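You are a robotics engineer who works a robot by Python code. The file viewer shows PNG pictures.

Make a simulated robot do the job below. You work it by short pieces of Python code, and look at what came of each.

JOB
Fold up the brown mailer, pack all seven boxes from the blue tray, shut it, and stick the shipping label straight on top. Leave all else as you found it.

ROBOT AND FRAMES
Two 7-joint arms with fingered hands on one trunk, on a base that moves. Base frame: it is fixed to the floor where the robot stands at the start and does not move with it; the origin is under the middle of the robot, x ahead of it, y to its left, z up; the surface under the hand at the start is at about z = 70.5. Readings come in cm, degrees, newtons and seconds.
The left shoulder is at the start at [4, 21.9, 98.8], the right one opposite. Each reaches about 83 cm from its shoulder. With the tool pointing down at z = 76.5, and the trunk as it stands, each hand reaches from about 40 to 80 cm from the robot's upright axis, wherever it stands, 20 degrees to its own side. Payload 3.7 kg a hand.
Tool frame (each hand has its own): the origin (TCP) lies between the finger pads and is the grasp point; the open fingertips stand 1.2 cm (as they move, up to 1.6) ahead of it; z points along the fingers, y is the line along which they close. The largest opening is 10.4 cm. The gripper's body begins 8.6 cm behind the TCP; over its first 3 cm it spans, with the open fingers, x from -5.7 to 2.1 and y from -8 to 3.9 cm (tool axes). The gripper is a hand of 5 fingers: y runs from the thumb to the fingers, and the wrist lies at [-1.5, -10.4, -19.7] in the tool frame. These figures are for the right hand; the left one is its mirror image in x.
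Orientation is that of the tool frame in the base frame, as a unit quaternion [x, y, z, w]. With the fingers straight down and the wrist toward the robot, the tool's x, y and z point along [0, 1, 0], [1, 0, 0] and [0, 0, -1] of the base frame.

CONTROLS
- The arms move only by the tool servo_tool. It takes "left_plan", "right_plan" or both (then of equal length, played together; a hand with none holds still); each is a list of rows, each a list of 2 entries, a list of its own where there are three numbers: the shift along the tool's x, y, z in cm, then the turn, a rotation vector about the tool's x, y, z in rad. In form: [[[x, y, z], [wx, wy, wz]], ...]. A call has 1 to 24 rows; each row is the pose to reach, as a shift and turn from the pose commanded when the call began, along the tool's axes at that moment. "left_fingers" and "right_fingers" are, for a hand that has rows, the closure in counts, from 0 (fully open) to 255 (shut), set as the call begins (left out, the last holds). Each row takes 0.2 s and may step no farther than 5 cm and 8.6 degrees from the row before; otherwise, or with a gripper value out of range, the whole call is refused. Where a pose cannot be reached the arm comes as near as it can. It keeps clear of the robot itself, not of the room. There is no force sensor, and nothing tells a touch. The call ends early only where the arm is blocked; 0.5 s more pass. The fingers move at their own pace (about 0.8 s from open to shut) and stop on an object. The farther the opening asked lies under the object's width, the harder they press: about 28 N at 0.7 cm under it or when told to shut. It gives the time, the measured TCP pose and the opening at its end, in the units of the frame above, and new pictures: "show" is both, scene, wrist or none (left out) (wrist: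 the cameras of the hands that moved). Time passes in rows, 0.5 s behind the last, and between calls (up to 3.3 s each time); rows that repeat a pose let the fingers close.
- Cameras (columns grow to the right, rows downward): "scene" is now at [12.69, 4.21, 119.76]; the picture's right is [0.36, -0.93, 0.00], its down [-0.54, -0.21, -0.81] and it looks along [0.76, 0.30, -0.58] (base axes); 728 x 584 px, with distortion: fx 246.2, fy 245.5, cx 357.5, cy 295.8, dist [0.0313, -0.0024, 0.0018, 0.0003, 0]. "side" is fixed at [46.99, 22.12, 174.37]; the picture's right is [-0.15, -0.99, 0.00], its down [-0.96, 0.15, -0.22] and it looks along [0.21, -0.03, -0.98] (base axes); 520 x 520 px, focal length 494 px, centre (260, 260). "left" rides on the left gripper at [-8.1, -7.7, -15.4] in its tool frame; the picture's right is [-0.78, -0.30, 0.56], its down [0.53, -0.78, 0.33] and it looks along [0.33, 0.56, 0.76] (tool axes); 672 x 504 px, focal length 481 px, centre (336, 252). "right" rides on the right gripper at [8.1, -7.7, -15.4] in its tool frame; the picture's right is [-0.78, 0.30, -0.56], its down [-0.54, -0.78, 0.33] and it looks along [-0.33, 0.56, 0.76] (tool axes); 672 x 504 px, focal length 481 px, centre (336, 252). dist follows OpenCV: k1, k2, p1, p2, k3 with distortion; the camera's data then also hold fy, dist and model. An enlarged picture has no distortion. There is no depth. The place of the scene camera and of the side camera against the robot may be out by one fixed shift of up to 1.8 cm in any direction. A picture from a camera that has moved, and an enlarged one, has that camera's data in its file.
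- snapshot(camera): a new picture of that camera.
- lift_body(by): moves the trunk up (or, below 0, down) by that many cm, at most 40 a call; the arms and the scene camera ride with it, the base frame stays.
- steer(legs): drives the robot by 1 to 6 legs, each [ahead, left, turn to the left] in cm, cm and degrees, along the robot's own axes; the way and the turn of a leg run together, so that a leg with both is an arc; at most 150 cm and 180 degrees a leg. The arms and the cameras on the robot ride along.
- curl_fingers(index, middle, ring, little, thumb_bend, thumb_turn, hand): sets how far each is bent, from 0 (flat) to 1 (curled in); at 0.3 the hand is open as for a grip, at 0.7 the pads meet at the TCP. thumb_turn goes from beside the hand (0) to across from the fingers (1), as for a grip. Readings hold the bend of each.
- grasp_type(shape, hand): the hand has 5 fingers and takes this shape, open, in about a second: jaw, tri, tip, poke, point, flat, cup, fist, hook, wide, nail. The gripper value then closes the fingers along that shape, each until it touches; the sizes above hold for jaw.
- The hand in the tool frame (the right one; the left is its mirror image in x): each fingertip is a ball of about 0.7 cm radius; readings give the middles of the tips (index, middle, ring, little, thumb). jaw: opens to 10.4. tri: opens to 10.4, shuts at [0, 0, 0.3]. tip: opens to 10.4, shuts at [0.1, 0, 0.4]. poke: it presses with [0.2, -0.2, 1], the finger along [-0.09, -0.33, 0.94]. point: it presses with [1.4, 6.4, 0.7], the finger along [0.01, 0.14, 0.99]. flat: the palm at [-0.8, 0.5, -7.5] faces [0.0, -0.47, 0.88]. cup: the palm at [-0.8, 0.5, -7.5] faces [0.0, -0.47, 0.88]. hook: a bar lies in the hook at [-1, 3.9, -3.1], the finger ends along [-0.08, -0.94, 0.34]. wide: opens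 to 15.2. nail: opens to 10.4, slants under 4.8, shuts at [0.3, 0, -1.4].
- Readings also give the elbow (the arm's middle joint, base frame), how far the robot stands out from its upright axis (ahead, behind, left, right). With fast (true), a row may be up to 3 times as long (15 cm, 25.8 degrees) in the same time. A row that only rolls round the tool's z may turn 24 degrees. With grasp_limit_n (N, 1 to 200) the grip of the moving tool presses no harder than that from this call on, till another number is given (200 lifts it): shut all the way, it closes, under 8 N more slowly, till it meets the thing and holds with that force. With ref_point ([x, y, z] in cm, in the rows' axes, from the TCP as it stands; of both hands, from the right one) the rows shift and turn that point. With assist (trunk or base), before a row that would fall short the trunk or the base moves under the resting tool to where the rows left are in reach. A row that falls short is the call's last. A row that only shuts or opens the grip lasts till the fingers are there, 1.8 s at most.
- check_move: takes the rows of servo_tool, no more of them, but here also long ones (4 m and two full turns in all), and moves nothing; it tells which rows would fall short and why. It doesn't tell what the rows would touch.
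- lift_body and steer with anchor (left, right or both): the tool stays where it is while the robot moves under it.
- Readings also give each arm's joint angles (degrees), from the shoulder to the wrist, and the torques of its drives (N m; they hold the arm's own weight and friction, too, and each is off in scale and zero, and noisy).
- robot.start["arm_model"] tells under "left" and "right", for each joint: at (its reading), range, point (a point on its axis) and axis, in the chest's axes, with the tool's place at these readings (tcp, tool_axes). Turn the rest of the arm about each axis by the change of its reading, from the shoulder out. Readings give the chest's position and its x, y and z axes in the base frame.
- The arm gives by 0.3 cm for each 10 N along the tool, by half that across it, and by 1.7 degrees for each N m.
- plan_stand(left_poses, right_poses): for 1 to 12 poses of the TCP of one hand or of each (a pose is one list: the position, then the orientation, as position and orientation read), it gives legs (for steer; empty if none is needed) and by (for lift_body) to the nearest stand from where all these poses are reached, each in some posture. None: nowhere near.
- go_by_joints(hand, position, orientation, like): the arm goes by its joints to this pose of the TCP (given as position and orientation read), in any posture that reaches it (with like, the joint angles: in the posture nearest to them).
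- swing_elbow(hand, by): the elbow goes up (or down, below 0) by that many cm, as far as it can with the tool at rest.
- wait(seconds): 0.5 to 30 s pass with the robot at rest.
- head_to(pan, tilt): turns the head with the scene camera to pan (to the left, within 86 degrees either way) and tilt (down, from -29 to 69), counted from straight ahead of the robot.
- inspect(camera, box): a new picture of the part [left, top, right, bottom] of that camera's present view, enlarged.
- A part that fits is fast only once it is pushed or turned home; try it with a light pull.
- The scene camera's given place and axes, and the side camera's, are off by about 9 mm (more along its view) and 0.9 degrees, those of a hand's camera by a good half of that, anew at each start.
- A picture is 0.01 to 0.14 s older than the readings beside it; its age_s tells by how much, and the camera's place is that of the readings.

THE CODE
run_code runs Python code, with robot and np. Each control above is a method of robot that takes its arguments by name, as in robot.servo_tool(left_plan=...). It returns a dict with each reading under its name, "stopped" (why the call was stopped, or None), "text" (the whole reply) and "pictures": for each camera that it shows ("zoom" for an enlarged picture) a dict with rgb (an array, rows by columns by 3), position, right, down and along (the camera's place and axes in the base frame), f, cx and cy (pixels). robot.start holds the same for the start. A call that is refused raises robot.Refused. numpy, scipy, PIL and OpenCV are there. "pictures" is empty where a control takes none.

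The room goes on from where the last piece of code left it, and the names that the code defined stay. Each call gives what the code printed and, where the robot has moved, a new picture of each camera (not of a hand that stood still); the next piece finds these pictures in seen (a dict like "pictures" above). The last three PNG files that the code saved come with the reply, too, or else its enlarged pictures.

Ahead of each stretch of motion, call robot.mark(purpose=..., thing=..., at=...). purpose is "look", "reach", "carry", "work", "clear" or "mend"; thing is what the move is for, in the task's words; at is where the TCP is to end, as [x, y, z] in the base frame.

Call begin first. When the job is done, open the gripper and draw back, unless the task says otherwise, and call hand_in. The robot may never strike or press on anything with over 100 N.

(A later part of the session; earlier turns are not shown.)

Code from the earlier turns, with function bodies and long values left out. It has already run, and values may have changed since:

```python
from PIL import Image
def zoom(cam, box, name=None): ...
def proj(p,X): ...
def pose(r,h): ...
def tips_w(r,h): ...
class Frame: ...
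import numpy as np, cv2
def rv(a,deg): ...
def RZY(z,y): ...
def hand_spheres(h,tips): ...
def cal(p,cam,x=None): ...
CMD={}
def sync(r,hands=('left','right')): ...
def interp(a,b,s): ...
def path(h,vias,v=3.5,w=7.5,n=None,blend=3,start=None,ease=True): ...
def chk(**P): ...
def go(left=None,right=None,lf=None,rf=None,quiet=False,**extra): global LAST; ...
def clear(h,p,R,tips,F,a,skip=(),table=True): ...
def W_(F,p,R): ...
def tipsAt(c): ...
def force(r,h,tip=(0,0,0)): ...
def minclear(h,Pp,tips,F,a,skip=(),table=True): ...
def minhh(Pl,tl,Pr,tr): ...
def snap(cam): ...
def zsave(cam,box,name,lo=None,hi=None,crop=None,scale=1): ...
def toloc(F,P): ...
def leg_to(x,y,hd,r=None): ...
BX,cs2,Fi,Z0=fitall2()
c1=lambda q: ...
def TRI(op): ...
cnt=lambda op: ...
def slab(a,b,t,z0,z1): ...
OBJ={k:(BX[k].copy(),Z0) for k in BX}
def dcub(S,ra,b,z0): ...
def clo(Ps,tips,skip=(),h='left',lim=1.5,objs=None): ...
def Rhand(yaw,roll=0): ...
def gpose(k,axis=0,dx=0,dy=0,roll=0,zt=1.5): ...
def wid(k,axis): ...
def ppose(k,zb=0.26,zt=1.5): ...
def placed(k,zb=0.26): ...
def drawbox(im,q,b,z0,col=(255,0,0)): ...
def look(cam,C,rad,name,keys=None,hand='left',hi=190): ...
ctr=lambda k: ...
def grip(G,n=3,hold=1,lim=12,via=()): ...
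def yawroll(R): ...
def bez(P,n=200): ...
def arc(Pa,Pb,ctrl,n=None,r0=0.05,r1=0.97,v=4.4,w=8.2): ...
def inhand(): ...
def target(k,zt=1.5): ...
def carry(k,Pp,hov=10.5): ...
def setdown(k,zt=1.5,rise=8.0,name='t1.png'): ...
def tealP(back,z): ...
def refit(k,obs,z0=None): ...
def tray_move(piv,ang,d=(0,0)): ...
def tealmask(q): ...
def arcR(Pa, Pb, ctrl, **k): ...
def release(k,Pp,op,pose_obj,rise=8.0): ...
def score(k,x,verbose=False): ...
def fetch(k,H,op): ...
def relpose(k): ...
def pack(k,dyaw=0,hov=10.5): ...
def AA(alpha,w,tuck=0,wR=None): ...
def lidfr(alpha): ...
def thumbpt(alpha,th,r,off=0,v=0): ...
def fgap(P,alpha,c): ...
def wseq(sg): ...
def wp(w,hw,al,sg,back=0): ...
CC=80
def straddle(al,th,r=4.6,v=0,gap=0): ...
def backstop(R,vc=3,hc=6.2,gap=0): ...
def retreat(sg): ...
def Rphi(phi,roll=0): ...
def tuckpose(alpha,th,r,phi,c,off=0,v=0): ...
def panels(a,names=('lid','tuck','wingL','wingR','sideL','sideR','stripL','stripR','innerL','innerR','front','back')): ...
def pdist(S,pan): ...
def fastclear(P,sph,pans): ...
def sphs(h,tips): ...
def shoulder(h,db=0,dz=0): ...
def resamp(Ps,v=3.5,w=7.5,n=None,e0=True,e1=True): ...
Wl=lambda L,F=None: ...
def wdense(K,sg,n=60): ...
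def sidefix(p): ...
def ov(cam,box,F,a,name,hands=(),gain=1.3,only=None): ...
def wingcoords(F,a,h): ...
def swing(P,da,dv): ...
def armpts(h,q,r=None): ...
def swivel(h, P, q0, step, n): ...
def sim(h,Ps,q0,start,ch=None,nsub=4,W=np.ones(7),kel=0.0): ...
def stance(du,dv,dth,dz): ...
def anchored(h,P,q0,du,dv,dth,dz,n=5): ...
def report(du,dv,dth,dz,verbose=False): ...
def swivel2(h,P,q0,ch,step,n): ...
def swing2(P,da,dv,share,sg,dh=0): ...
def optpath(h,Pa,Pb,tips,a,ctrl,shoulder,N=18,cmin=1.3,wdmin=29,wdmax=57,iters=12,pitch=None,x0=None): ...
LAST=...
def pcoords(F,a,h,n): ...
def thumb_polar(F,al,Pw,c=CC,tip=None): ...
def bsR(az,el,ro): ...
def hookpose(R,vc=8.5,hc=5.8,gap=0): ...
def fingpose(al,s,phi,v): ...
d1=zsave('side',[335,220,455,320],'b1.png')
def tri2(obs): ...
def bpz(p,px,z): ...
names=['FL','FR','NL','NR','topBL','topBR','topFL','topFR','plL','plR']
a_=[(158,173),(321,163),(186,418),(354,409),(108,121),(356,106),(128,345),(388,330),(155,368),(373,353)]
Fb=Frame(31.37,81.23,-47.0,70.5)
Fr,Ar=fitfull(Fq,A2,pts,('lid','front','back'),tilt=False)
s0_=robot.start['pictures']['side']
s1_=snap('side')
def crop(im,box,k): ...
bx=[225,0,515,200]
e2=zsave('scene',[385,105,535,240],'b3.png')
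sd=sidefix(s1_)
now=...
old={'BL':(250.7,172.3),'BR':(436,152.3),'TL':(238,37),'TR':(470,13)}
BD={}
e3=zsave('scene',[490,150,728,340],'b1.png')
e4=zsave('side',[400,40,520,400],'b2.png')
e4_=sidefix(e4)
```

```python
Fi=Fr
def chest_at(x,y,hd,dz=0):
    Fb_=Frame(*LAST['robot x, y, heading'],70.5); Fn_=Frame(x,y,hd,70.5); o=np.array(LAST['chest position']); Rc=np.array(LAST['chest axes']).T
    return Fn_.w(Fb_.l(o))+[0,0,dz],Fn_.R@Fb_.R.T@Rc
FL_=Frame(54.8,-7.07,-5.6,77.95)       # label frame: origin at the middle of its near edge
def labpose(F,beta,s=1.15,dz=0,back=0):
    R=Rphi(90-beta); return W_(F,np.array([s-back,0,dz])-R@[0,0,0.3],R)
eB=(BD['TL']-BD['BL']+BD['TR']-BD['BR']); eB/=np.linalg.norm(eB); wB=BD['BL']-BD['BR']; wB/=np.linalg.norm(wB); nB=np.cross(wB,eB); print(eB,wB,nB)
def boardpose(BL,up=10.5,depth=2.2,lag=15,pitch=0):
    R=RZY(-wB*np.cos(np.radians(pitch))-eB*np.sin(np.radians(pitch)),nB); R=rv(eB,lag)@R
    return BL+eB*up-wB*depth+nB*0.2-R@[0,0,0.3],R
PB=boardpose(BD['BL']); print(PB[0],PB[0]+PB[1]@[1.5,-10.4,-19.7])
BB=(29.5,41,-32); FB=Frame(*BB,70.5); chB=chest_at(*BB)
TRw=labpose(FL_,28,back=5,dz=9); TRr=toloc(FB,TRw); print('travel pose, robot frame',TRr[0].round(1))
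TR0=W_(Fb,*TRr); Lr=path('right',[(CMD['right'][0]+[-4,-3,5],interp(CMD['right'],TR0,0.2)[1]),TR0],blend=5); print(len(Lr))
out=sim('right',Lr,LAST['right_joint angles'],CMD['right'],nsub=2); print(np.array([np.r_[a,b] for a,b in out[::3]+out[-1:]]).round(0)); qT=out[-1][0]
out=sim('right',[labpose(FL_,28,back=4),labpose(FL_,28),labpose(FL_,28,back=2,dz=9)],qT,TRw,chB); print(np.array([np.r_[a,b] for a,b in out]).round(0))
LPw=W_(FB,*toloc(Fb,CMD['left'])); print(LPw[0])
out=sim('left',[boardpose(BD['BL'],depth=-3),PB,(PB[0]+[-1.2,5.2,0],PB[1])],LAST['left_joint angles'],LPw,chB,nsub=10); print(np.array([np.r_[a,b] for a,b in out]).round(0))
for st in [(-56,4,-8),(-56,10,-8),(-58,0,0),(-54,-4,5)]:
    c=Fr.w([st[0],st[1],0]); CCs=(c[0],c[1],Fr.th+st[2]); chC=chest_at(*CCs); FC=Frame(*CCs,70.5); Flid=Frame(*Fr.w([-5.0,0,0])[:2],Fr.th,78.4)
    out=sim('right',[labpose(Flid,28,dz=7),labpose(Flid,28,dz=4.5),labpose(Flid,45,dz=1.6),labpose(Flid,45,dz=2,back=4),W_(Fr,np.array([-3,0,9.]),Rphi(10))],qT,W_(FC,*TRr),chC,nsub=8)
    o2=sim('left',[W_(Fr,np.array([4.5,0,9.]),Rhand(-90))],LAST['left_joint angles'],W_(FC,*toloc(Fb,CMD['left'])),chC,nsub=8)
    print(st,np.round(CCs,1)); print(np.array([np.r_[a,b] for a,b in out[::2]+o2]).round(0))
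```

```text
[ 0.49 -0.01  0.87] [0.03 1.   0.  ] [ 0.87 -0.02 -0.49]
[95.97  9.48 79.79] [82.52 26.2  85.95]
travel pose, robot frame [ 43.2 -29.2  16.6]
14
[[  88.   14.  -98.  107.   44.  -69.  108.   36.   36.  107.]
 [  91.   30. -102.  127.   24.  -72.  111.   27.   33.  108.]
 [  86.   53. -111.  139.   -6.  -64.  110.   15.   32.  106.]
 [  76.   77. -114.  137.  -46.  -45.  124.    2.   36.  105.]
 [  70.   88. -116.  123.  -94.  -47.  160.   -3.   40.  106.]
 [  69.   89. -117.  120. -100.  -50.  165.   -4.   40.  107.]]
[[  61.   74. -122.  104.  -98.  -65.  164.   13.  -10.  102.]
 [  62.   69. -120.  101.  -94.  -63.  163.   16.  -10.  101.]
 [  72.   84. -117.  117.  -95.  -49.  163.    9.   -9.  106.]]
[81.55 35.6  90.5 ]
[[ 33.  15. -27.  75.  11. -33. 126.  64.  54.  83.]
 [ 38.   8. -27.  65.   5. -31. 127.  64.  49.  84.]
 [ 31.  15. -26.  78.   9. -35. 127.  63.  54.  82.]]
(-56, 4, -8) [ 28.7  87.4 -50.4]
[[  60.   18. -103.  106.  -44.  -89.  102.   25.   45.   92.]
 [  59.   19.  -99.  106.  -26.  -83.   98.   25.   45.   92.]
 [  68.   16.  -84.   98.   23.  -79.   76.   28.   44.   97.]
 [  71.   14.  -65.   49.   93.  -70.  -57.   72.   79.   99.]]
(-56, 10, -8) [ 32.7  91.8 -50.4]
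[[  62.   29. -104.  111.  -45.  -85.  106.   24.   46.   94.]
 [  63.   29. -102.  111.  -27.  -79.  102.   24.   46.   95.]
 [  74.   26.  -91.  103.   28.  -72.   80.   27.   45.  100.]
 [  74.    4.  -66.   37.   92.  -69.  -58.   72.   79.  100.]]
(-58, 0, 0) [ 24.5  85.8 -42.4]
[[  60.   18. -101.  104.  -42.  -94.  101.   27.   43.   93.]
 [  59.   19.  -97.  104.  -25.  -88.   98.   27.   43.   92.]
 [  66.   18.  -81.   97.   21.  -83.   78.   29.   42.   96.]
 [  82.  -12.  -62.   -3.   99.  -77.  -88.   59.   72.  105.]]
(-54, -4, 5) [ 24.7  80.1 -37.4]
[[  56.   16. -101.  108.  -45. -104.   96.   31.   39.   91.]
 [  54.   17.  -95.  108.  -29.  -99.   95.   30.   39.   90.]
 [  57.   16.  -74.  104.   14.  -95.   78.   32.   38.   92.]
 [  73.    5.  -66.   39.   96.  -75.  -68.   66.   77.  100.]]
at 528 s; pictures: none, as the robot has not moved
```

```python
for BB in [(29.5,41,-32),(28,34,-32),(28,36,-40),(28,30,-25)]:
    FB=Frame(*BB,70.5); chB=chest_at(*BB); TRw=labpose(FL_,28,back=5,dz=9); TRr=toloc(FB,TRw); TR0=W_(Fb,*TRr)
    Lr=path('right',[(CMD['right'][0]+[-2,-5,4],interp(CMD['right'],TR0,0.2)[1]),TR0],blend=5)
    o=sim('right',Lr,LAST['right_joint angles'],CMD['right'],nsub=2); qT=o[-1][0]; print(BB,TRr[0].round(1),'q4max',max(x[0][3] for x in o).round(0),qT.round(0))
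    print('  R',np.array([np.r_[a,b] for a,b in sim('right',[labpose(FL_,25,back=4),labpose(FL_,25)],qT,TRw,chB)]).round(0)[-1])
    LPw=W_(FB,*toloc(Fb,CMD['left']))
    for up,pit,lag in [(12,20,15),(14,30,15)]:
        PB=boardpose(BD['BL'],up,2.2,lag,pit)
        out=sim('left',[boardpose(BD['BL'],up+1.5,-2.5,lag,pit),PB,(PB[0]+[-1.2,5.2,0],PB[1])],LAST['left_joint angles'],LPw,chB,nsub=10); print('  L',up,pit,np.r_[out[1]].round(0),np.r_[out[2]].round(0)[7:])
```

```text
(29.5, 41, -32) [ 43.2 -29.2  16.6] q4max 137.0 [  67.   89. -114.  120. -100.  -50.  165.]
  R [  59.   68. -117.   99.  -96.  -66.  164.   16.  -10.  100.]
  L 12 20 [ 60.  20. -59.  60.  37. -42. 124.  72.  51.  94.] [73. 57. 93.]
  L 14 30 [ 69.  18. -65.  52.  53. -49. 110.  74.  49.  98.] [74. 55. 97.]
(28, 34, -32) [ 40.8 -22.5  16.6] q4max 139.0 [  68.   83. -121.  130.  -88.  -55.  146.]
  R [  60.   62. -122.  108.  -88.  -70.  150.   17.  -17.   99.]
  L 12 20 [ 58.  32. -61.  70.  44. -41. 123.  72.  51.  94.] [71. 56. 94.]
  L 14 30 [ 67.  30. -65.  63.  57. -49. 108.  73.  49.  98.] [73. 54. 97.]
(28, 36, -40) [ 44.8 -18.1  16.6] q4max 133.0 [  63.   75. -108.  123.  -89.  -46.  151.]
  R [  55.   57. -109.  101.  -94.  -58.  156.   13.  -13.   97.]
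  L 12 20 [ 54.  42. -59.  77.  40. -42. 130.  74.  52.  94.] [74. 57. 95.]
  L 14 30 [ 64.  40. -64.  70.  54. -49. 115.  76.  50.  98.] [75. 56. 98.]
(28, 30, -25) [ 36.1 -23.6  16.6] q4max 146.0 [  72.   87. -136.  137.  -88.  -66.  137.]
  R [  63.   62. -134.  115.  -84.  -84.  141.   23.  -22.  100.]
  L 12 20 [ 60.  28. -64.  67.  49. -39. 116.  70.  49.  95.] [69. 55. 94.]
  L 14 30 [ 68.  25. -67.  60.  61. -48. 102.  71.  47.  98.] [71. 53. 97.]
at 528 s; pictures: none, as the robot has not moved
```

```python
BB=(28,36,-38); FB=Frame(*BB,70.5); TRw=labpose(FL_,26,back=5,dz=8.5); TRr=toloc(FB,TRw); TR0=W_(Fb,*TRr)
Lr=path('right',[(CMD['right'][0]+[-3,-7,4],interp(CMD['right'],TR0,0.2)[1]),TR0],blend=5)
print(TRr[0].round(1),len(Lr),minclear('right',Lr,tipsAt(CC),Fr,Ar),minhh([CMD['left']],TRI(4),Lr,tipsAt(CC)))
res=chk(right=Lr)
if 'every row' in res['text']:
    robot.mark(purpose='reach',thing='shipping label',at=list(np.round(TRw[0],1)))
    r=go(right=Lr,quiet=True); print(r['stopped'],r['right_joint angles'],r['right_elbow'])
    if r['stopped'] is None:
        r=robot.grasp_type(shape='tri',hand='right'); LAST=r
        relL,relR=toloc(Fb,CMD['left']),toloc(Fb,CMD['right'])
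        leg=leg_to(*BB); print(leg)
        r=robot.steer(legs=[[float(x) for x in np.ravel(leg)]]); LAST=r; sync(r); print(r['stopped'],r['robot x, y, heading'],r['right_position'],r['left_position'],r['right_joint angles'],r['right_fingertips'])
```

```text
[ 44.2 -19.6  16.1] 12 {} (8.5, 'middleP', 'palm', 0)
every row is in reach
right fingertips at the last pose, as now bent (base frame): [[49.3, 35.8, 90.3], [48.9, 34.1, 90.3], [48.2, 32.6, 90.7], [46.6, 31.5, 91.1], [45.4, 36.2, 82.6]]
TEXT: ["right joints allow a turn about the tool's z of: [100.0, -80.0]"]
None [59.8, 76.4, -107.8, 122.7, -92.2, -51.2, 151.5] [1.43, 36.84, 103.22]
[28.101201946442856, -35.6604435618219, 9.0]
None [28.2, 34.92, -37.6] [50.73, -7.09, 86.61] [79.09, 24.75, 90.65] [59.8, 76.3, -107.7, 122.7, -92.1, -51.1, 151.4] [[0.86, 5.68, 0.31], [-0.9, 5.89, 0.44], [-2.46, -0.74, -5.49], [-3.59, -0.75, -6.21], [0.0, -6.04, 0.11]]
at 536 s; pictures: scene, right, left, side
```

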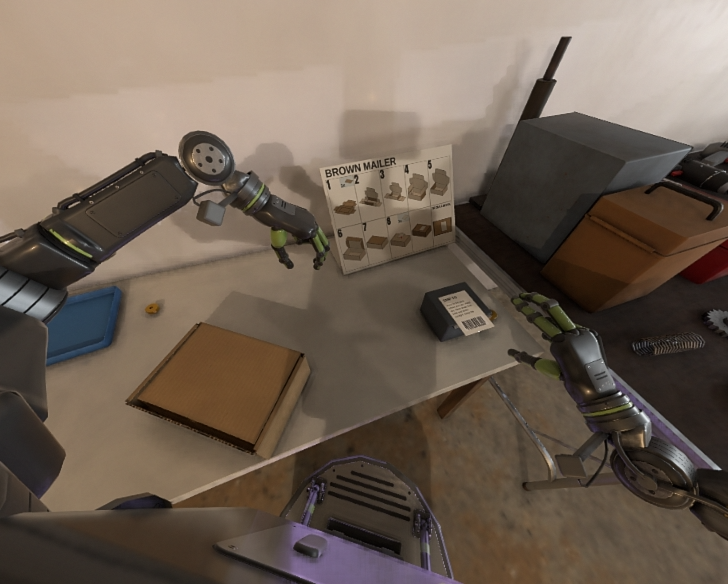

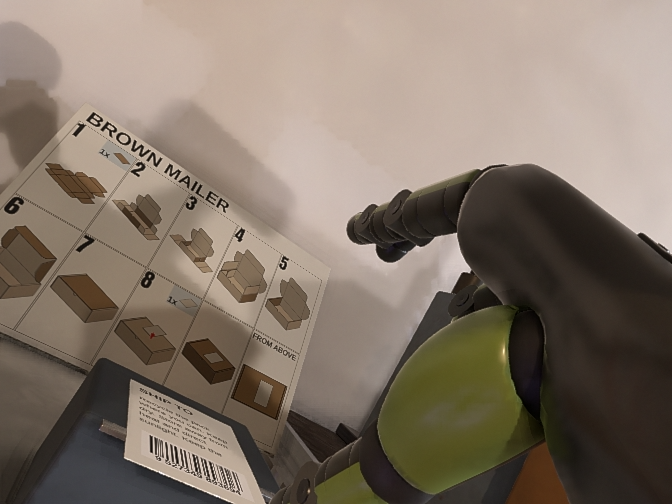

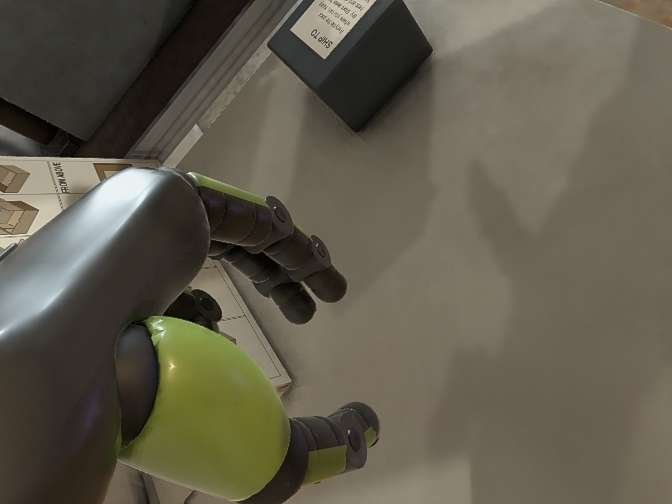

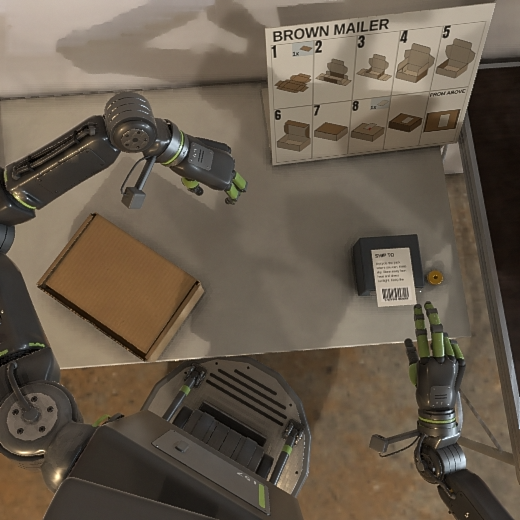

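```python
e2=zsave('scene',[305,135,475,285],'b1.png'); d2=zsave('scene',[410,275,510,350],'b2.png'); d3=zsave('right',[70,350,290,504],'b3.png'); zl=snap('left'); zr=snap('right')
```

```text
at 540 s; pictures: b1.png, b2.png, b3.png
```

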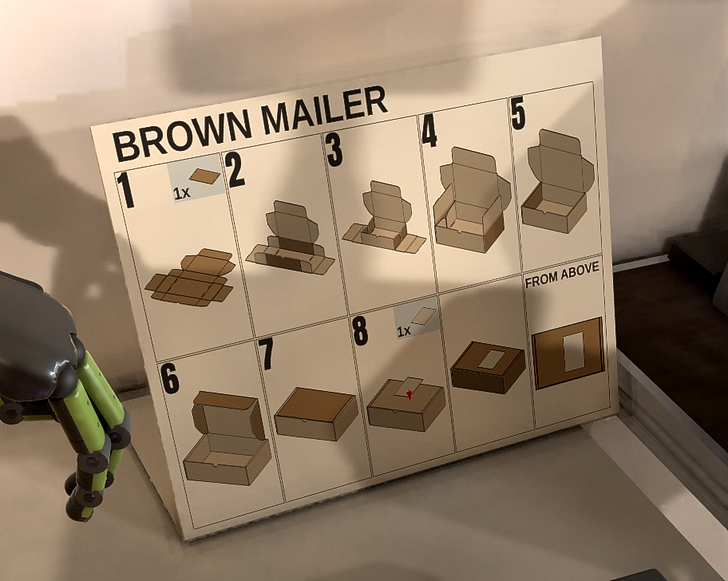

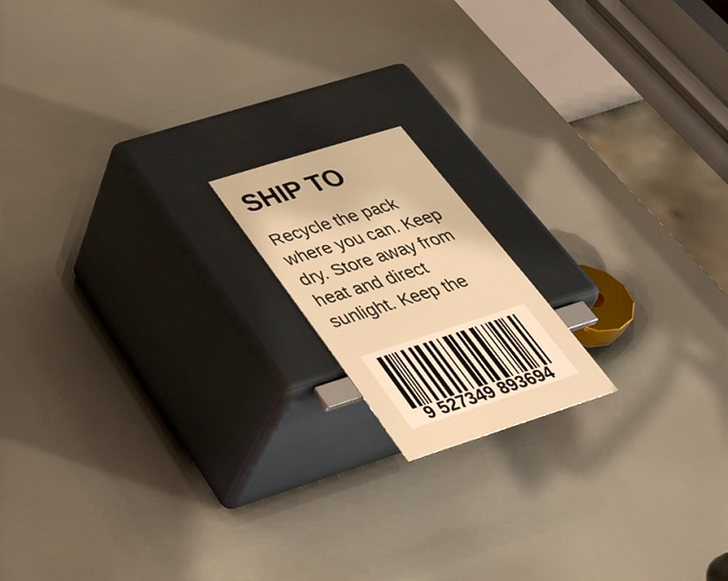

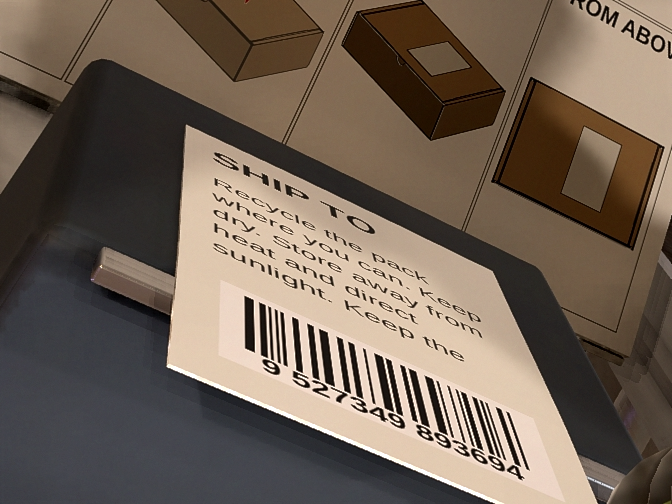

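```python
sd=sidefix(d1)
ls={'FL':(208,182),'FR':(401,127),'NL':(409,461),'NR':(619,391),'plL':(328,409),'plR':(597,318)}; lsd=dict(zip(names,a_)); lr={'FL':(187,126),'FR':(493,271),'NL':(167,367),'plL':(92,271)}
LB={}
for n in ls:
    X,e=tri2([(sd,lsd[n]),(d2,ls[n])]); LB[n]=X; s=f'{n} side+scene {X.round(2)} {e:.2f} | scene z=78 {bpz(d2,ls[n],78.0).round(2)}'
    if n in lr: X3,e3_=tri2([(d2,ls[n]),(d3,lr[n])]); s+=f' | scene+right {X3.round(2)} {e3_:.2f} | right resid px {((np.array(lr[n])-proj(d3,X)[0])*481/d3["f"]).round(1)}'
    print(s)
print('FL scene+left',tri2([(d2,ls['FL']),(zl,(326,60))]),'FR',tri2([(d2,ls['FR']),(zl,(290,29))]))
sd2=sidefix(s1_); bs={'BL':(184,540),'BR':(619,413),'TL':(91,126),'TR':(601,37)}
for n in bs: X,e=tri2([(sd2,now[n][0]),(e2,bs[n])]); BD[n]=X; print(n,X.round(2),round(e,2))
print('BL scene+left',tri2([(e2,bs['BL']),(zl,(293,384))]),'right resid TL',np.array((87,104))-proj(zr,BD['TL'])[0],'TR',np.array((330,267))-proj(zr,BD['TR'])[0])
print(proj(zr,tips_w(LAST,'right')[[0,1]]))
```

```text
FL side+scene [66.64 -4.23 78.29] 0.04 | scene z=78 [66.77 -4.47 78.  ] | scene+right [66.79 -4.44 77.92] 0.07 | right resid px [-1.7  5.8]
FR side+scene [ 65.95 -11.85  78.23] 0.04 | scene z=78 [ 66.05 -12.08  78.  ] | scene+right [ 66.02 -11.94  78.02] 0.09 | right resid px [-2.2  2.9]
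NL side+scene [55.21 -3.11 78.43] 0.04 | scene z=78 [55.31 -3.43 78.  ] | scene+right [55.35 -3.43 77.86] 0.08 | right resid px [-3.  13.9]
NR side+scene [ 54.49 -10.73  78.35] 0.02 | scene z=78 [ 54.62 -11.02  78.  ]
plL side+scene [57.71 -2.22 78.24] 0.01 | scene z=78 [57.8  -2.39 78.  ] | scene+right [57.87 -2.42 77.77] 0.10 | right resid px [-4.4 10.2]
plR side+scene [ 56.89 -12.18  78.26] 0.03 | scene z=78 [ 57.01 -12.4   78.  ]
FL scene+left (array([67.13, -4.91, 77.48]), np.float64(0.06343968195522048)) FR (array([ 66.43, -12.63,  77.62]), np.float64(0.19173845673879558))
BL [91.14 11.57 70.58] 0.07
BR [ 89.77 -30.72  70.71] 0.09
TL [105.99  11.27  97.  ] 0.19
TR [105.11 -31.38  96.79] 0.07
BL scene+left (array([91.6 , 11.33, 70.04]), np.float64(0.014676523063077023)) right resid TL [-1.34  1.06] TR [-3.02 -5.25]
[[361.36 228.91]
 [388.72 246.81]]
at 540 s; pictures: none, as the robot has not moved
```

```python
FL_=Frame(55.0,-7.25,-5.3,77.9)
eB=(BD['TL']-BD['BL']+BD['TR']-BD['BR']); eB/=np.linalg.norm(eB); wB=BD['BL']-BD['BR']; wB-=eB*(wB@eB); wB/=np.linalg.norm(wB); nB=np.cross(wB,eB)
RB=np.c_[eB,-wB,np.cross(eB,-wB)]; print(RB[:,2],nB)
def bclear(P,sph,BL=None):
    BL=BD['BL'] if BL is None else BL; S=P[0]+sph[0]@P[1].T
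    return round(float((pdist(S,('b',RB,BL+nB*0.07,np.array([[0,0],[30.4,0],[30.4,42.4],[0,42.4]])))-sph[1]).min()),2)
PB=boardpose(BD['BL'],14,2.2,12,30); zB=PB[1][:,2]; PBpre=(PB[0]-zB*5.2,PB[1]); OPD=4.5
Ll=path('left',[(PBpre[0]+[-3,3,1.5],interp(CMD['left'],PBpre,0.85)[1]),PBpre,(PB[0]-zB*3.6,PB[1])],blend=2.5)
sphD=sphs('left',TRI(OPD)); print(len(Ll),[bclear(P,sphD) for P in Ll+[PB]],minclear('left',Ll+[PB],TRI(OPD),Fr,Ar))
print(np.array([np.r_[a,b] for a,b in sim('left',Ll+[PB],LAST['left_joint angles'],CMD['left'],nsub=2)[::3]]).round(0))
BETA=22; OPL=3.0
RPre=labpose(FL_,BETA,s=1.35,back=3.3); Lr=path('right',[(RPre[0]+[-1,0,2],RPre[1]),RPre],blend=2,n=len(Ll))
def wsph(h,P,tips): S,ra,na=hand_spheres(h,tips); return P[0]+S@P[1].T,np.array(ra),na
DISP=(np.array([63.6,-7.9,-5.3,11.0,12.0,7.3]),70.5); print(BX['green'],OBJ['green'])
for P in (Lr[len(Lr)//2],RPre,labpose(FL_,BETA,s=1.35)):
    S,ra,na=wsph('right',P,TRI(OPL)); print(clear('right',*P,TRI(OPL),Fr,Ar),FL_.l(P[0]+TRI(OPL)[[0,1,4]]@P[1].T).round(2).tolist())
print(np.r_[sim('right',Lr,LAST['right_joint angles'],CMD['right'],nsub=2)[-1]].round(0))
res=chk(left=Ll+[PB],right=Lr+Lr[-1:])
```

```text
[ 0.87 -0.03 -0.5 ] [ 0.87 -0.03 -0.5 ]
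21 [20.9, 19.65, 18.27, 16.99, 15.84, 14.52, 13.13, 11.81, 10.58, 9.46, 8.47, 7.62, 6.95, 6.33, 5.46, 4.58, 3.77, 2.93, 2.3, 2.07, 1.7, 1.21] {}
[[ 67.  60. -56.  99. 102. -74. -31.  74.  61. 103.]
 [ 65.  59. -56.  93. 102. -67. -19.  74.  61. 102.]
 [ 63.  59. -56.  88. 101. -60.  -3.  74.  61. 101.]
 [ 62.  58. -57.  85.  98. -53.  16.  74.  60. 101.]
 [ 62.  57. -59.  82.  91. -47.  40.  74.  60. 100.]
 [ 63.  55. -62.  80.  81. -45.  67.  74.  58. 100.]
 [ 65.  49. -63.  74.  69. -46.  95.  75.  55. 100.]
 [ 65.  38. -65.  64.  62. -45. 106.  75.  49.  98.]]
[104.25  86.73  42.13   5.41   7.49   2.14] (array([  71.54,   53.17, -126.9 ,    5.41,    7.49,    2.14]), 70.76)
{} [[-2.35, 0.81, 5.98], [-2.31, -1.04, 5.96], [-4.17, -0.13, 1.97]]
{} [[-1.08, 0.95, 2.02], [-1.03, -0.9, 2.0], [-2.82, 0.0, -2.02]]
{} [[2.22, 0.95, 2.02], [2.27, -0.9, 2.0], [0.48, -0.0, -2.02]]
[  51.   61. -110.  103.  -98.  -65.  156.   12.  -14.   97.]
every row is in reach
left fingertips at the last pose, as now bent (base frame): [[101.0, 9.2, 81.8], [100.1, 10.0, 80.6], [97.2, 15.3, 84.2], [96.5, 16.4, 83.8], [96.0, 8.7, 83.9]]
right fingertips at the last pose, as now bent (base frame): [[55.3, -6.3, 83.2], [55.3, -8.1, 83.4], [47.3, -9.0, 79.5], [46.5, -10.0, 79.6], [50.7, -6.8, 72.4]]
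at 542 s; pictures: scene, side
```

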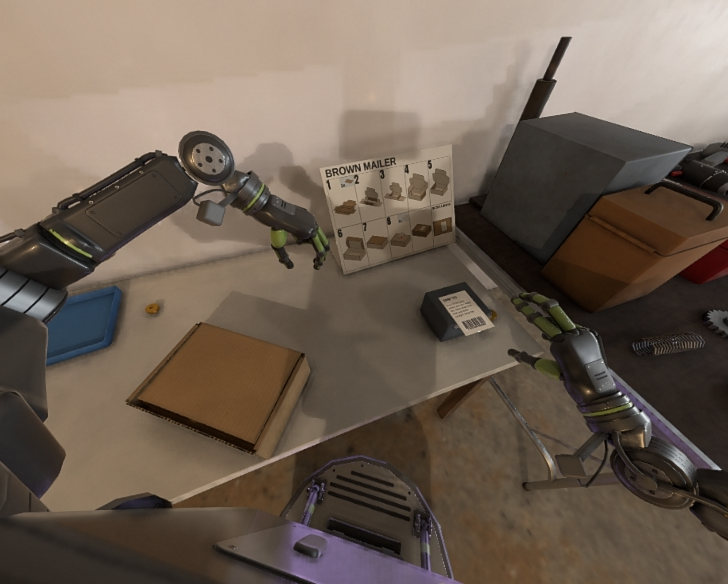

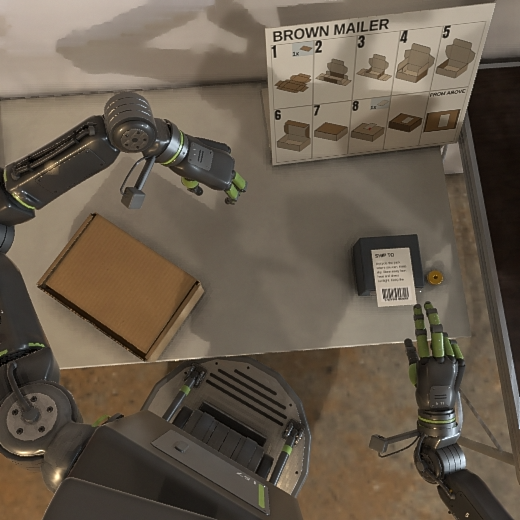

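```python
robot.mark(purpose='mend',thing='instruction board (I had shoved it out of place)',at=list(np.round(PB[0],1)))
r=go(left=Ll,right=Lr,lf=cnt(OPD),rf=cnt(OPL),quiet=True); print(r['stopped'],r['left_joint angles'],r['left_elbow'],r['right_joint angles'],r['right_fingertips'],(pose(r,'right')[0]-Lr[-1][0]).round(2))
def ovpts(cam,box,segs,name,hands=(),gain=1.3,side=True):
    p=cal(zoom(cam,box),cam); p=sidefix(p) if cam=='side' and side else p; im=np.clip(p['rgb']*gain,0,255).astype(np.uint8)
    for poly in segs:
        uv=proj(p,np.array(poly)); cv2.polylines(im,[np.round(uv*16).astype(np.int32)],True,(255,0,0),1,cv2.LINE_AA,4)
    for h in hands:
        for t in tips_w(LAST,h)[[0,1,4]]:
            if (t-p['position'])@p['along']>1:
                u,v=proj(p,t)[0]; cv2.circle(im,(int(u),int(v)),int(0.7*p['f']/((t-p['position'])@p['along'])),(0,255,0),1,cv2.LINE_AA)
    Image.fromarray(im).save(name); return p
labpoly=lambda F:F.w(np.array([[0,3.83,0],[0,-3.83,0],[11.45,-3.83,0],[11.45,3.83,0]]))
bl_=ovpts('left',[0,0,672,504],[[BD['BL'],BD['BL']-wB*15,BD['TL']-wB*15,BD['TL']]],'b1.png',('left',))
d3=ovpts('right',[120,170,480,440],[labpoly(FL_)],'b2.png',('right',)); d2=ovpts('scene',[420,270,550,375],[labpoly(FL_)],'b3.png',('right',))
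```

```text
TEXT: ["left joints allow a turn about the tool's z of: [40.0, -60.0]", "right joints allow a turn about the tool's z of: [210.0, -110.0]"]
None [65.0, 43.1, -62.9, 69.9, 63.9, -47.8, 104.4] [75.17, 52.3, 99.09] [50.0, 61.6, -108.7, 103.9, -98.5, -64.4, 155.7] [[0.86, 2.19, 0.42], [-0.9, 2.22, 0.37], [-2.46, -0.74, -5.49], [-3.59, -0.75, -6.21], [-0.02, -2.29, 0.34]] [0.03 0.16 0.01]
at 547 s; pictures: scene, right, left, side, b1.png, b2.png, b3.png
```

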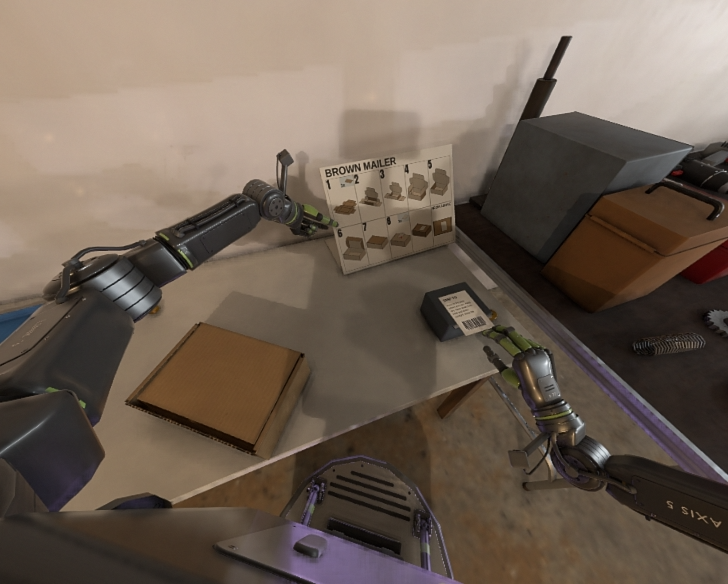

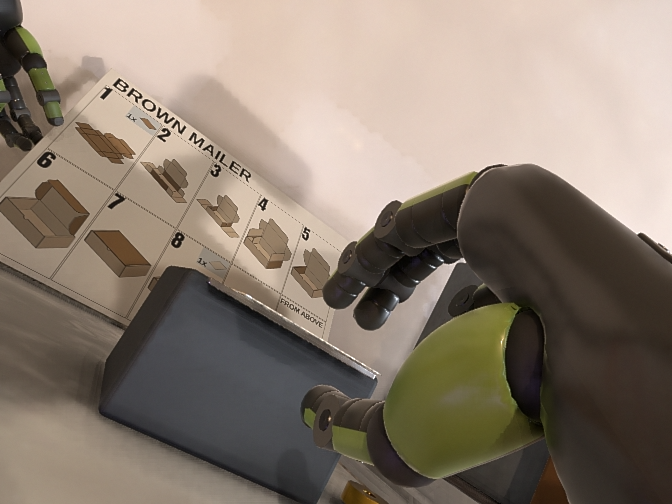

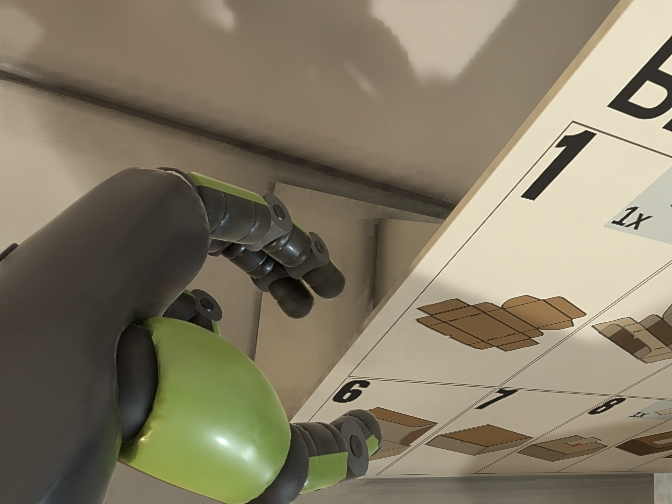

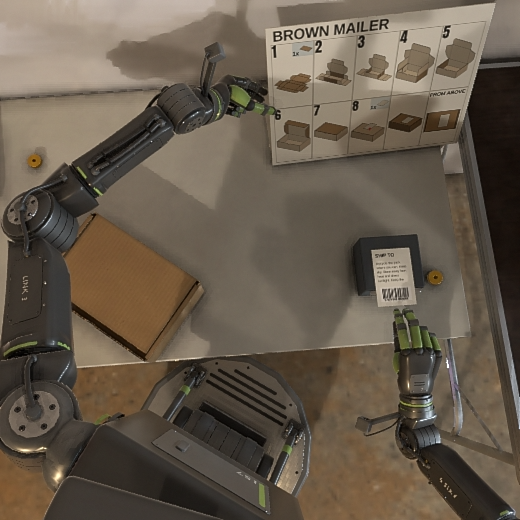

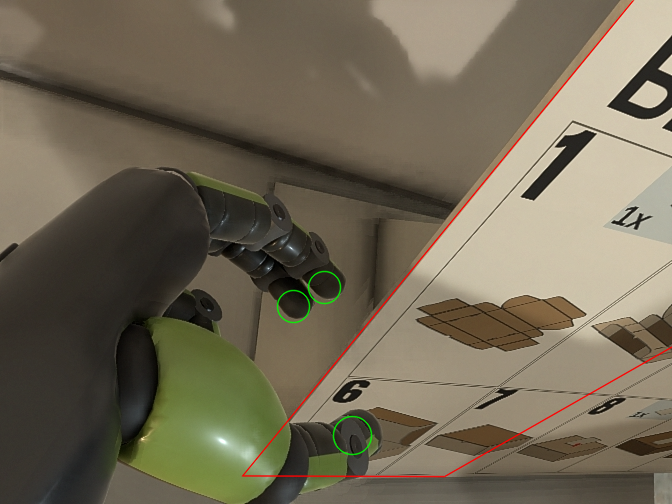

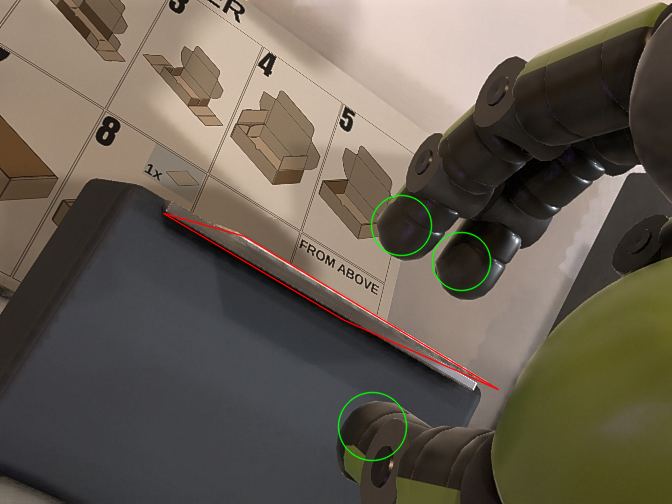

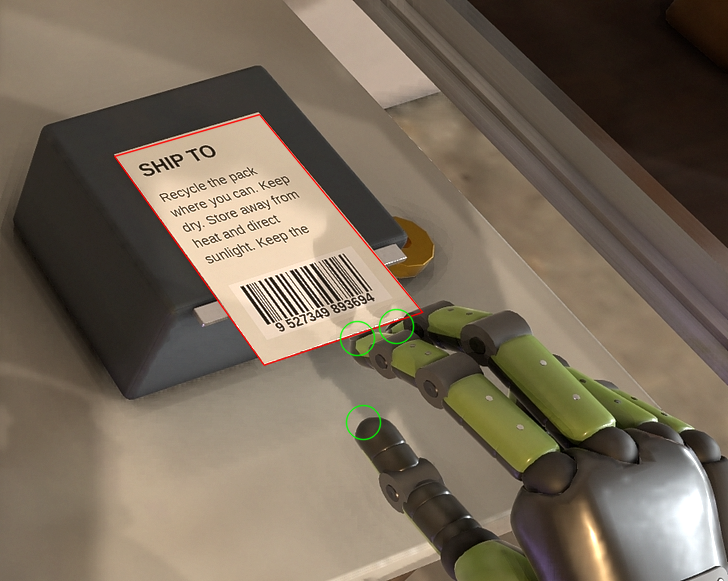

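```python
r=go(left=path('left',[PB],n=3),quiet=True)
r=go(left=[PB],lf=255,grasp_limit_n=16,quiet=True); print(r['left_gripper_width'],r['left_fingertips'],force(r,'left')[0].round(1))
PB2=(PB[0]+[-1.15,5.35,0],PB[1])
robot.mark(purpose='mend',thing='instruction board (slide it back to its place)',at=list(np.round(PB2[0],1)))
r=go(left=path('left',[PB2],n=6),quiet=True); print(r['stopped'],r['left_gripper_width'],(pose(r,'left')[0]-PB2[0]).round(2),force(r,'left')[0].round(1))
s1_=snap('side'); Image.fromarray(np.vstack([crop(s0_['rgb'],bx,3),crop(s1_['rgb'],bx,3)])).save('b1.png')
```

```text
TEXT: ["left joints allow a turn about the tool's z of: [40.0, -50.0]"]
TEXT: ["left joints allow a turn about the tool's z of: [40.0, -50.0]"]
0.14 [[-0.89, 0.18, 0.42], [0.92, 0.5, 0.27], [2.49, -0.7, -5.56], [3.76, -0.81, -6.26], [-0.14, -1.07, 0.27]] [ 0.7 -3.  -3.9]
TEXT: ["left joints allow a turn about the tool's z of: [110.0, -70.0]"]
None 0.0 [-0.04  0.04 -0.04] [ 0.8 -3.2 -3.6]
at 552 s; pictures: scene, left, side, b1.png
```

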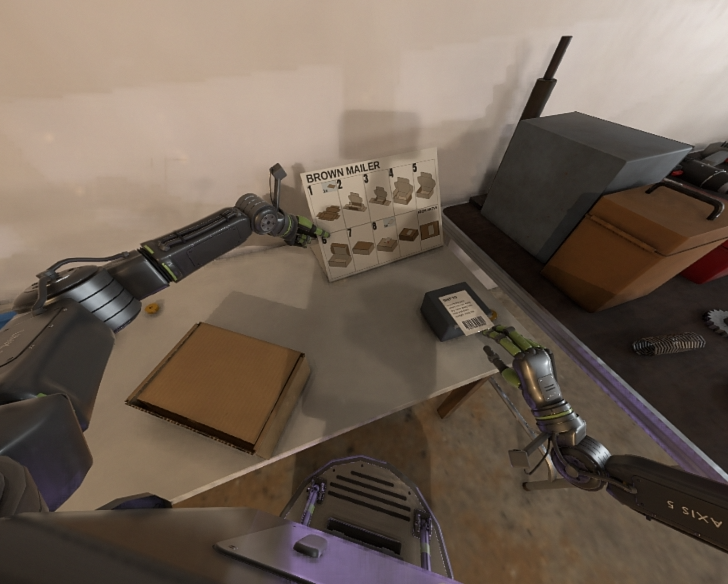

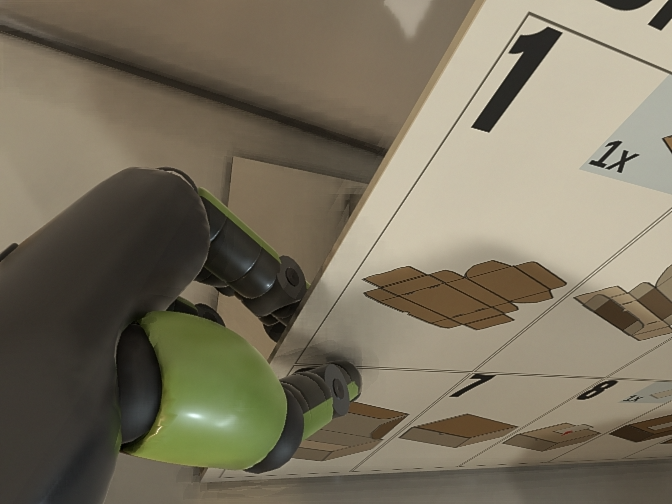

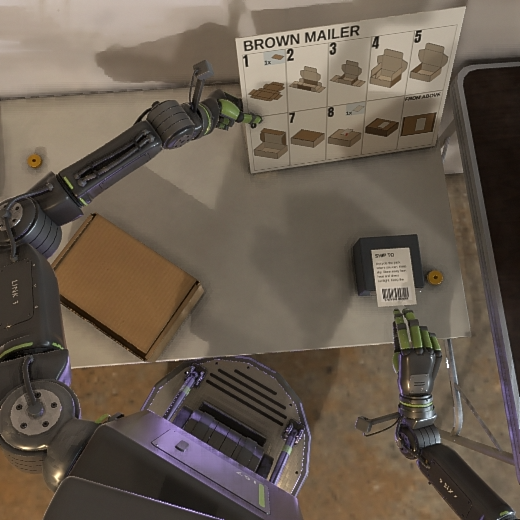

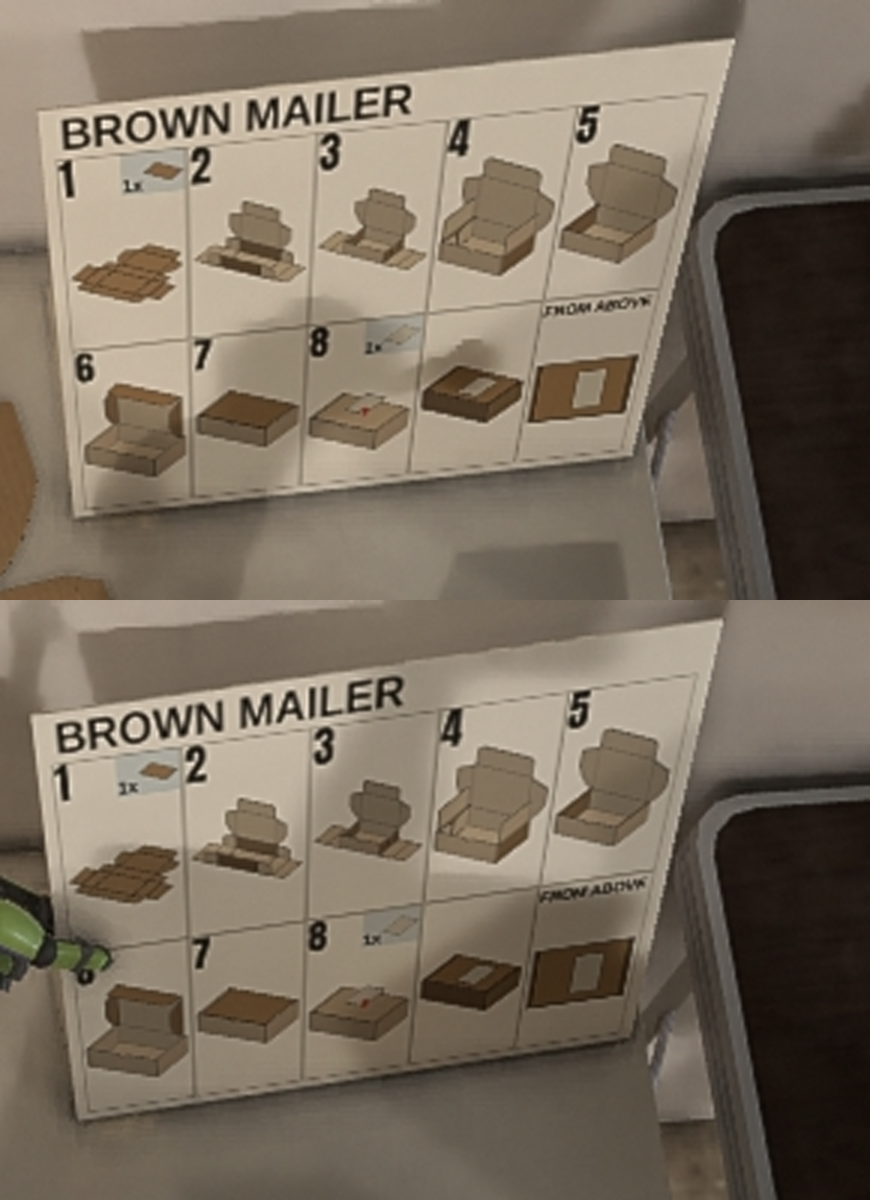

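```python
Fb=Frame(*LAST['robot x, y, heading'],70.5); LT=W_(Fb,np.array([54,19,21.]),Rhand(-60)); BLn=BD['BL']+[-1.15,5.35,0]
Ll=[PB2]+path('left',[(PB2[0]-zB*5.5,PB2[1]),(PB2[0]-zB*7+[-5,1,2],interp(PB2,LT,0.25)[1]),LT],blend=3,w=8.2)
print(len(Ll),LT[0].round(1),[bclear(P,sphD,BLn) for P in Ll],minclear('left',Ll,TRI(OPD),Fr,Ar))
print(np.array([np.r_[a,b] for a,b in sim('left',Ll,LAST['left_joint angles'],CMD['left'],nsub=2)[::4]]).round(0))
GLb=labpose(FL_,BETA,s=1.4); GLb=(GLb[0]+FL_.R@[0,-0.1,0],GLb[1])
Lr=[CMD['right']]*(len(Ll)-5)+path('right',[GLb],n=5)
res=chk(left=Ll,right=Lr)
if 'every row' in res['text']:
    robot.mark(purpose='reach',thing='shipping label (the left hand lets go of the board)',at=list(np.round(GLb[0],1)))
    r=go(left=Ll,right=Lr,lf=cnt(OPD),grasp_limit_n=200,quiet=True); print(r['stopped'],r['left_joint angles'],FL_.l(tips_w(r,'right')).round(2).tolist())
    d3=ovpts('right',[180,190,480,415],[labpoly(FL_)],'b2.png',('right',)); d2=ovpts('scene',[430,280,530,360],[labpoly(FL_)],'b3.png',('right',)); d1=ovpts('side',[350,235,440,325],[labpoly(FL_)],'b1.png',('right',))
```

```text
20 [82.6 17.  91.5] [1.21, 1.68, 1.76, 1.96, 2.34, 3.28, 4.26, 4.57, 4.5, 4.83, 5.56, 6.59, 7.83, 8.38, 9.26, 10.42, 11.78, 13.22, 14.43, 15.08] {}
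[[ 61.  48. -64.  77.  62. -45. 108.  74.  55.  98.]
 [ 62.  60. -62.  86.  76. -45.  84.  74.  61. 101.]
 [ 63.  61. -60.  88.  88. -48.  46.  73.  62. 102.]
 [ 67.  57. -60.  86.  94. -56.  14.  74.  59. 102.]
 [ 72.  51. -61.  87.  95. -66. -11.  75.  56. 103.]]
every row is in reach
left fingertips at the last pose, as now bent (base frame): [[82.0, 17.1, 91.1], [83.5, 16.6, 91.3], [85.2, 17.2, 98.1], [86.4, 17.2, 98.6], [82.8, 18.1, 91.2]]
right fingertips at the last pose, as now bent (base frame): [[57.4, -6.6, 79.9], [57.3, -8.4, 79.9], [50.6, -9.4, 79.5], [49.8, -10.4, 79.6], [55.6, -7.3, 75.8]]
TEXT: ["left joints allow a turn about the tool's z of: [80.0, -210.0]", "right joints allow a turn about the tool's z of: [210.0, -120.0]"]
None [75.3, 47.4, -61.8, 88.1, 93.4, -72.6, -23.6] [[2.32, 0.72, 2.1], [2.28, -1.04, 2.14], [-4.27, -2.56, 1.64], [-4.95, -3.69, 1.9], [0.54, -0.14, -2.02]]
at 557 s; pictures: scene, right, left, side, b2.png, b3.png, b1.png
```

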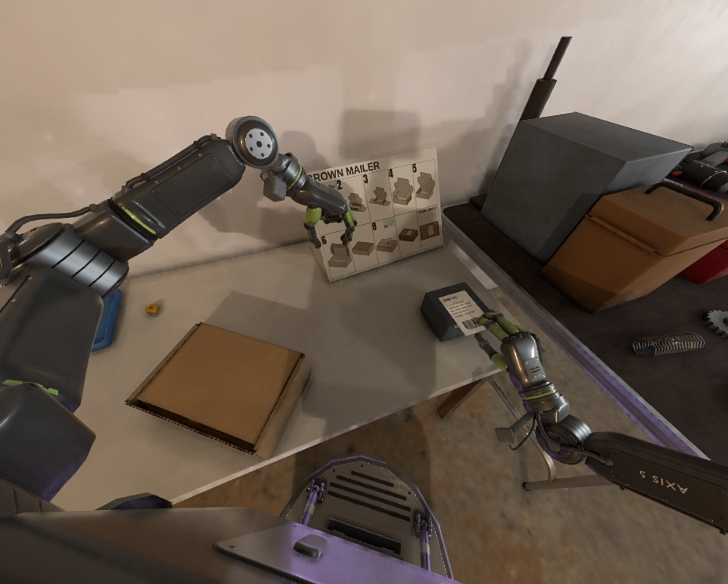

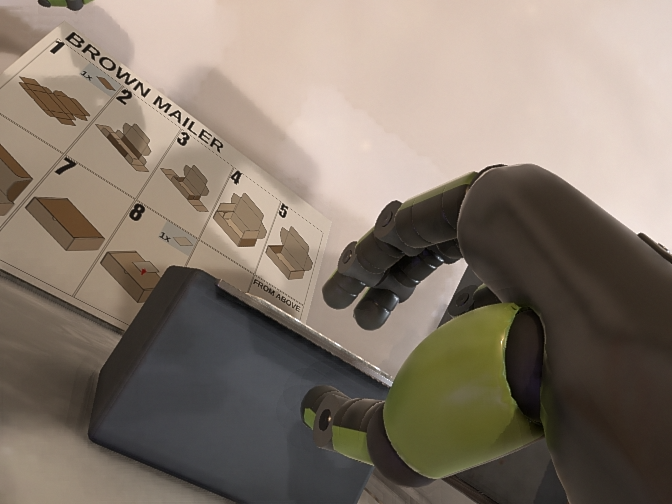

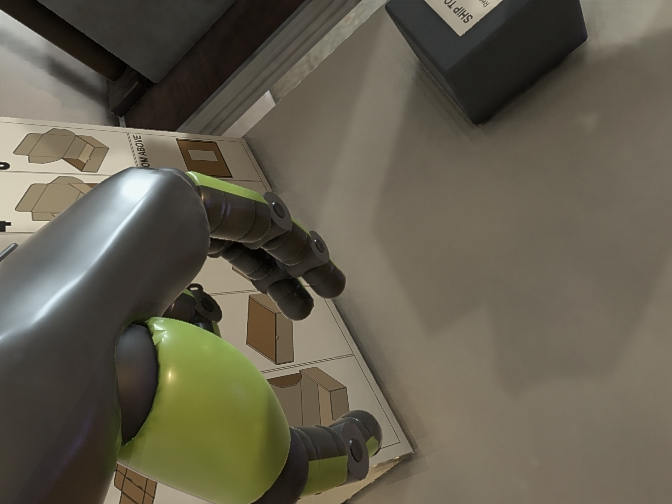

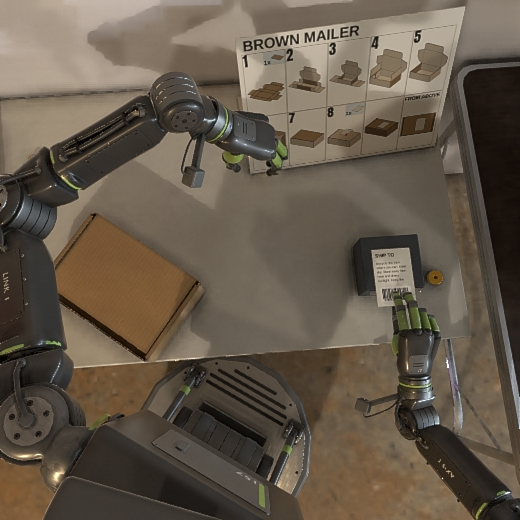

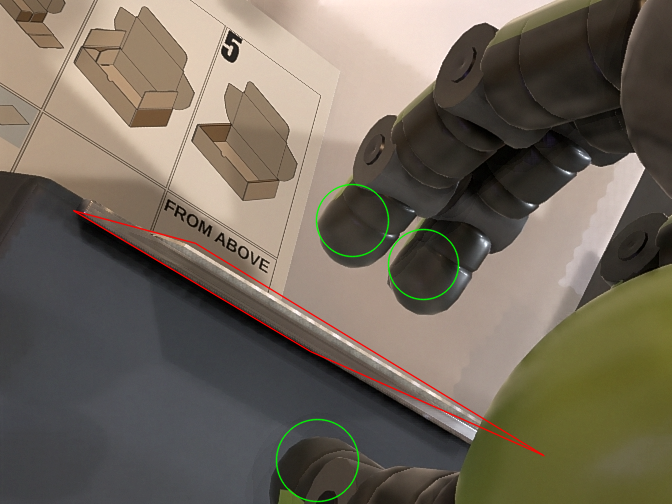

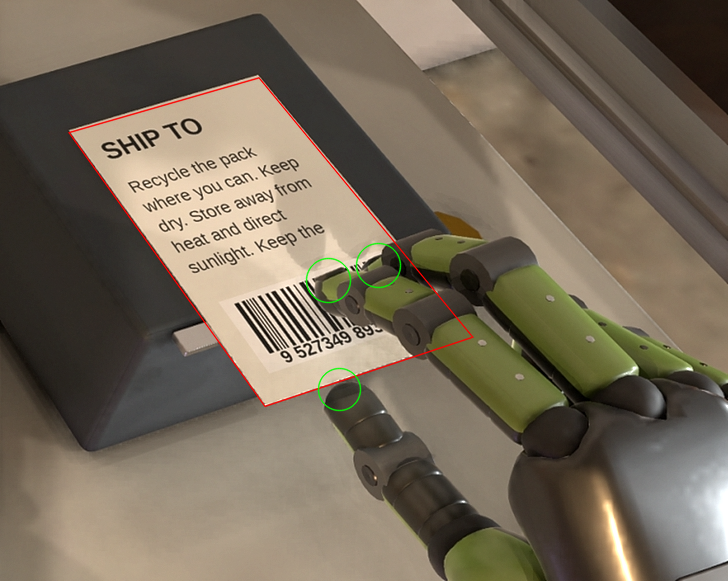

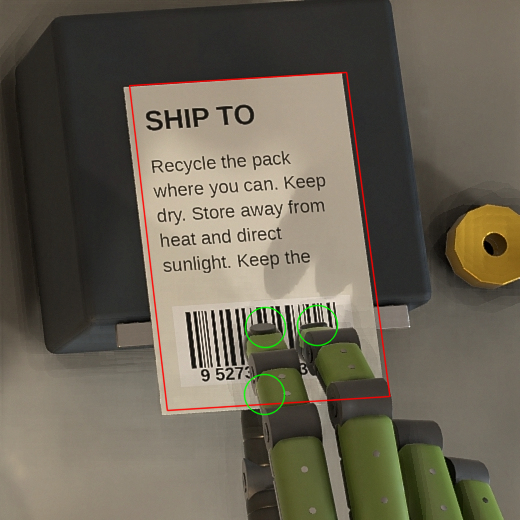

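```python
GLc=(GLb[0]+FL_.R@[0.2,0,0],GLb[1])
robot.mark(purpose='reach',thing='shipping label',at=list(np.round(GLc[0],1)))
r=go(right=[GLc,GLc],rf=255,grasp_limit_n=9,quiet=True); print(r['stopped'],r['right_gripper_width'],r['right_fingertips'],FL_.l(tips_w(r,'right')).round(2).tolist(),force(r,'right')[0].round(1))
d3=ovpts('right',[180,190,480,415],[labpoly(FL_)],'b2.png',('right',)); d2=ovpts('scene',[430,280,530,360],[labpoly(FL_)],'b3.png',('right',))
```

```text
TEXT: ["right joints allow a turn about the tool's z of: [210.0, -120.0]"]
None 0.9 [[0.88, 0.97, 0.41], [-0.9, 0.99, 0.38], [-2.46, -0.74, -5.49], [-3.59, -0.75, -6.21], [0.06, -1.46, 0.25]] [[2.12, 0.85, 0.82], [2.09, -0.93, 0.85], [-4.0, -2.46, 1.49], [-4.68, -3.58, 1.75], [1.04, 0.04, -1.37]] [ 2.5 -0.1 -0.2]
at 558 s; pictures: scene, right, side, b2.png, b3.png
```

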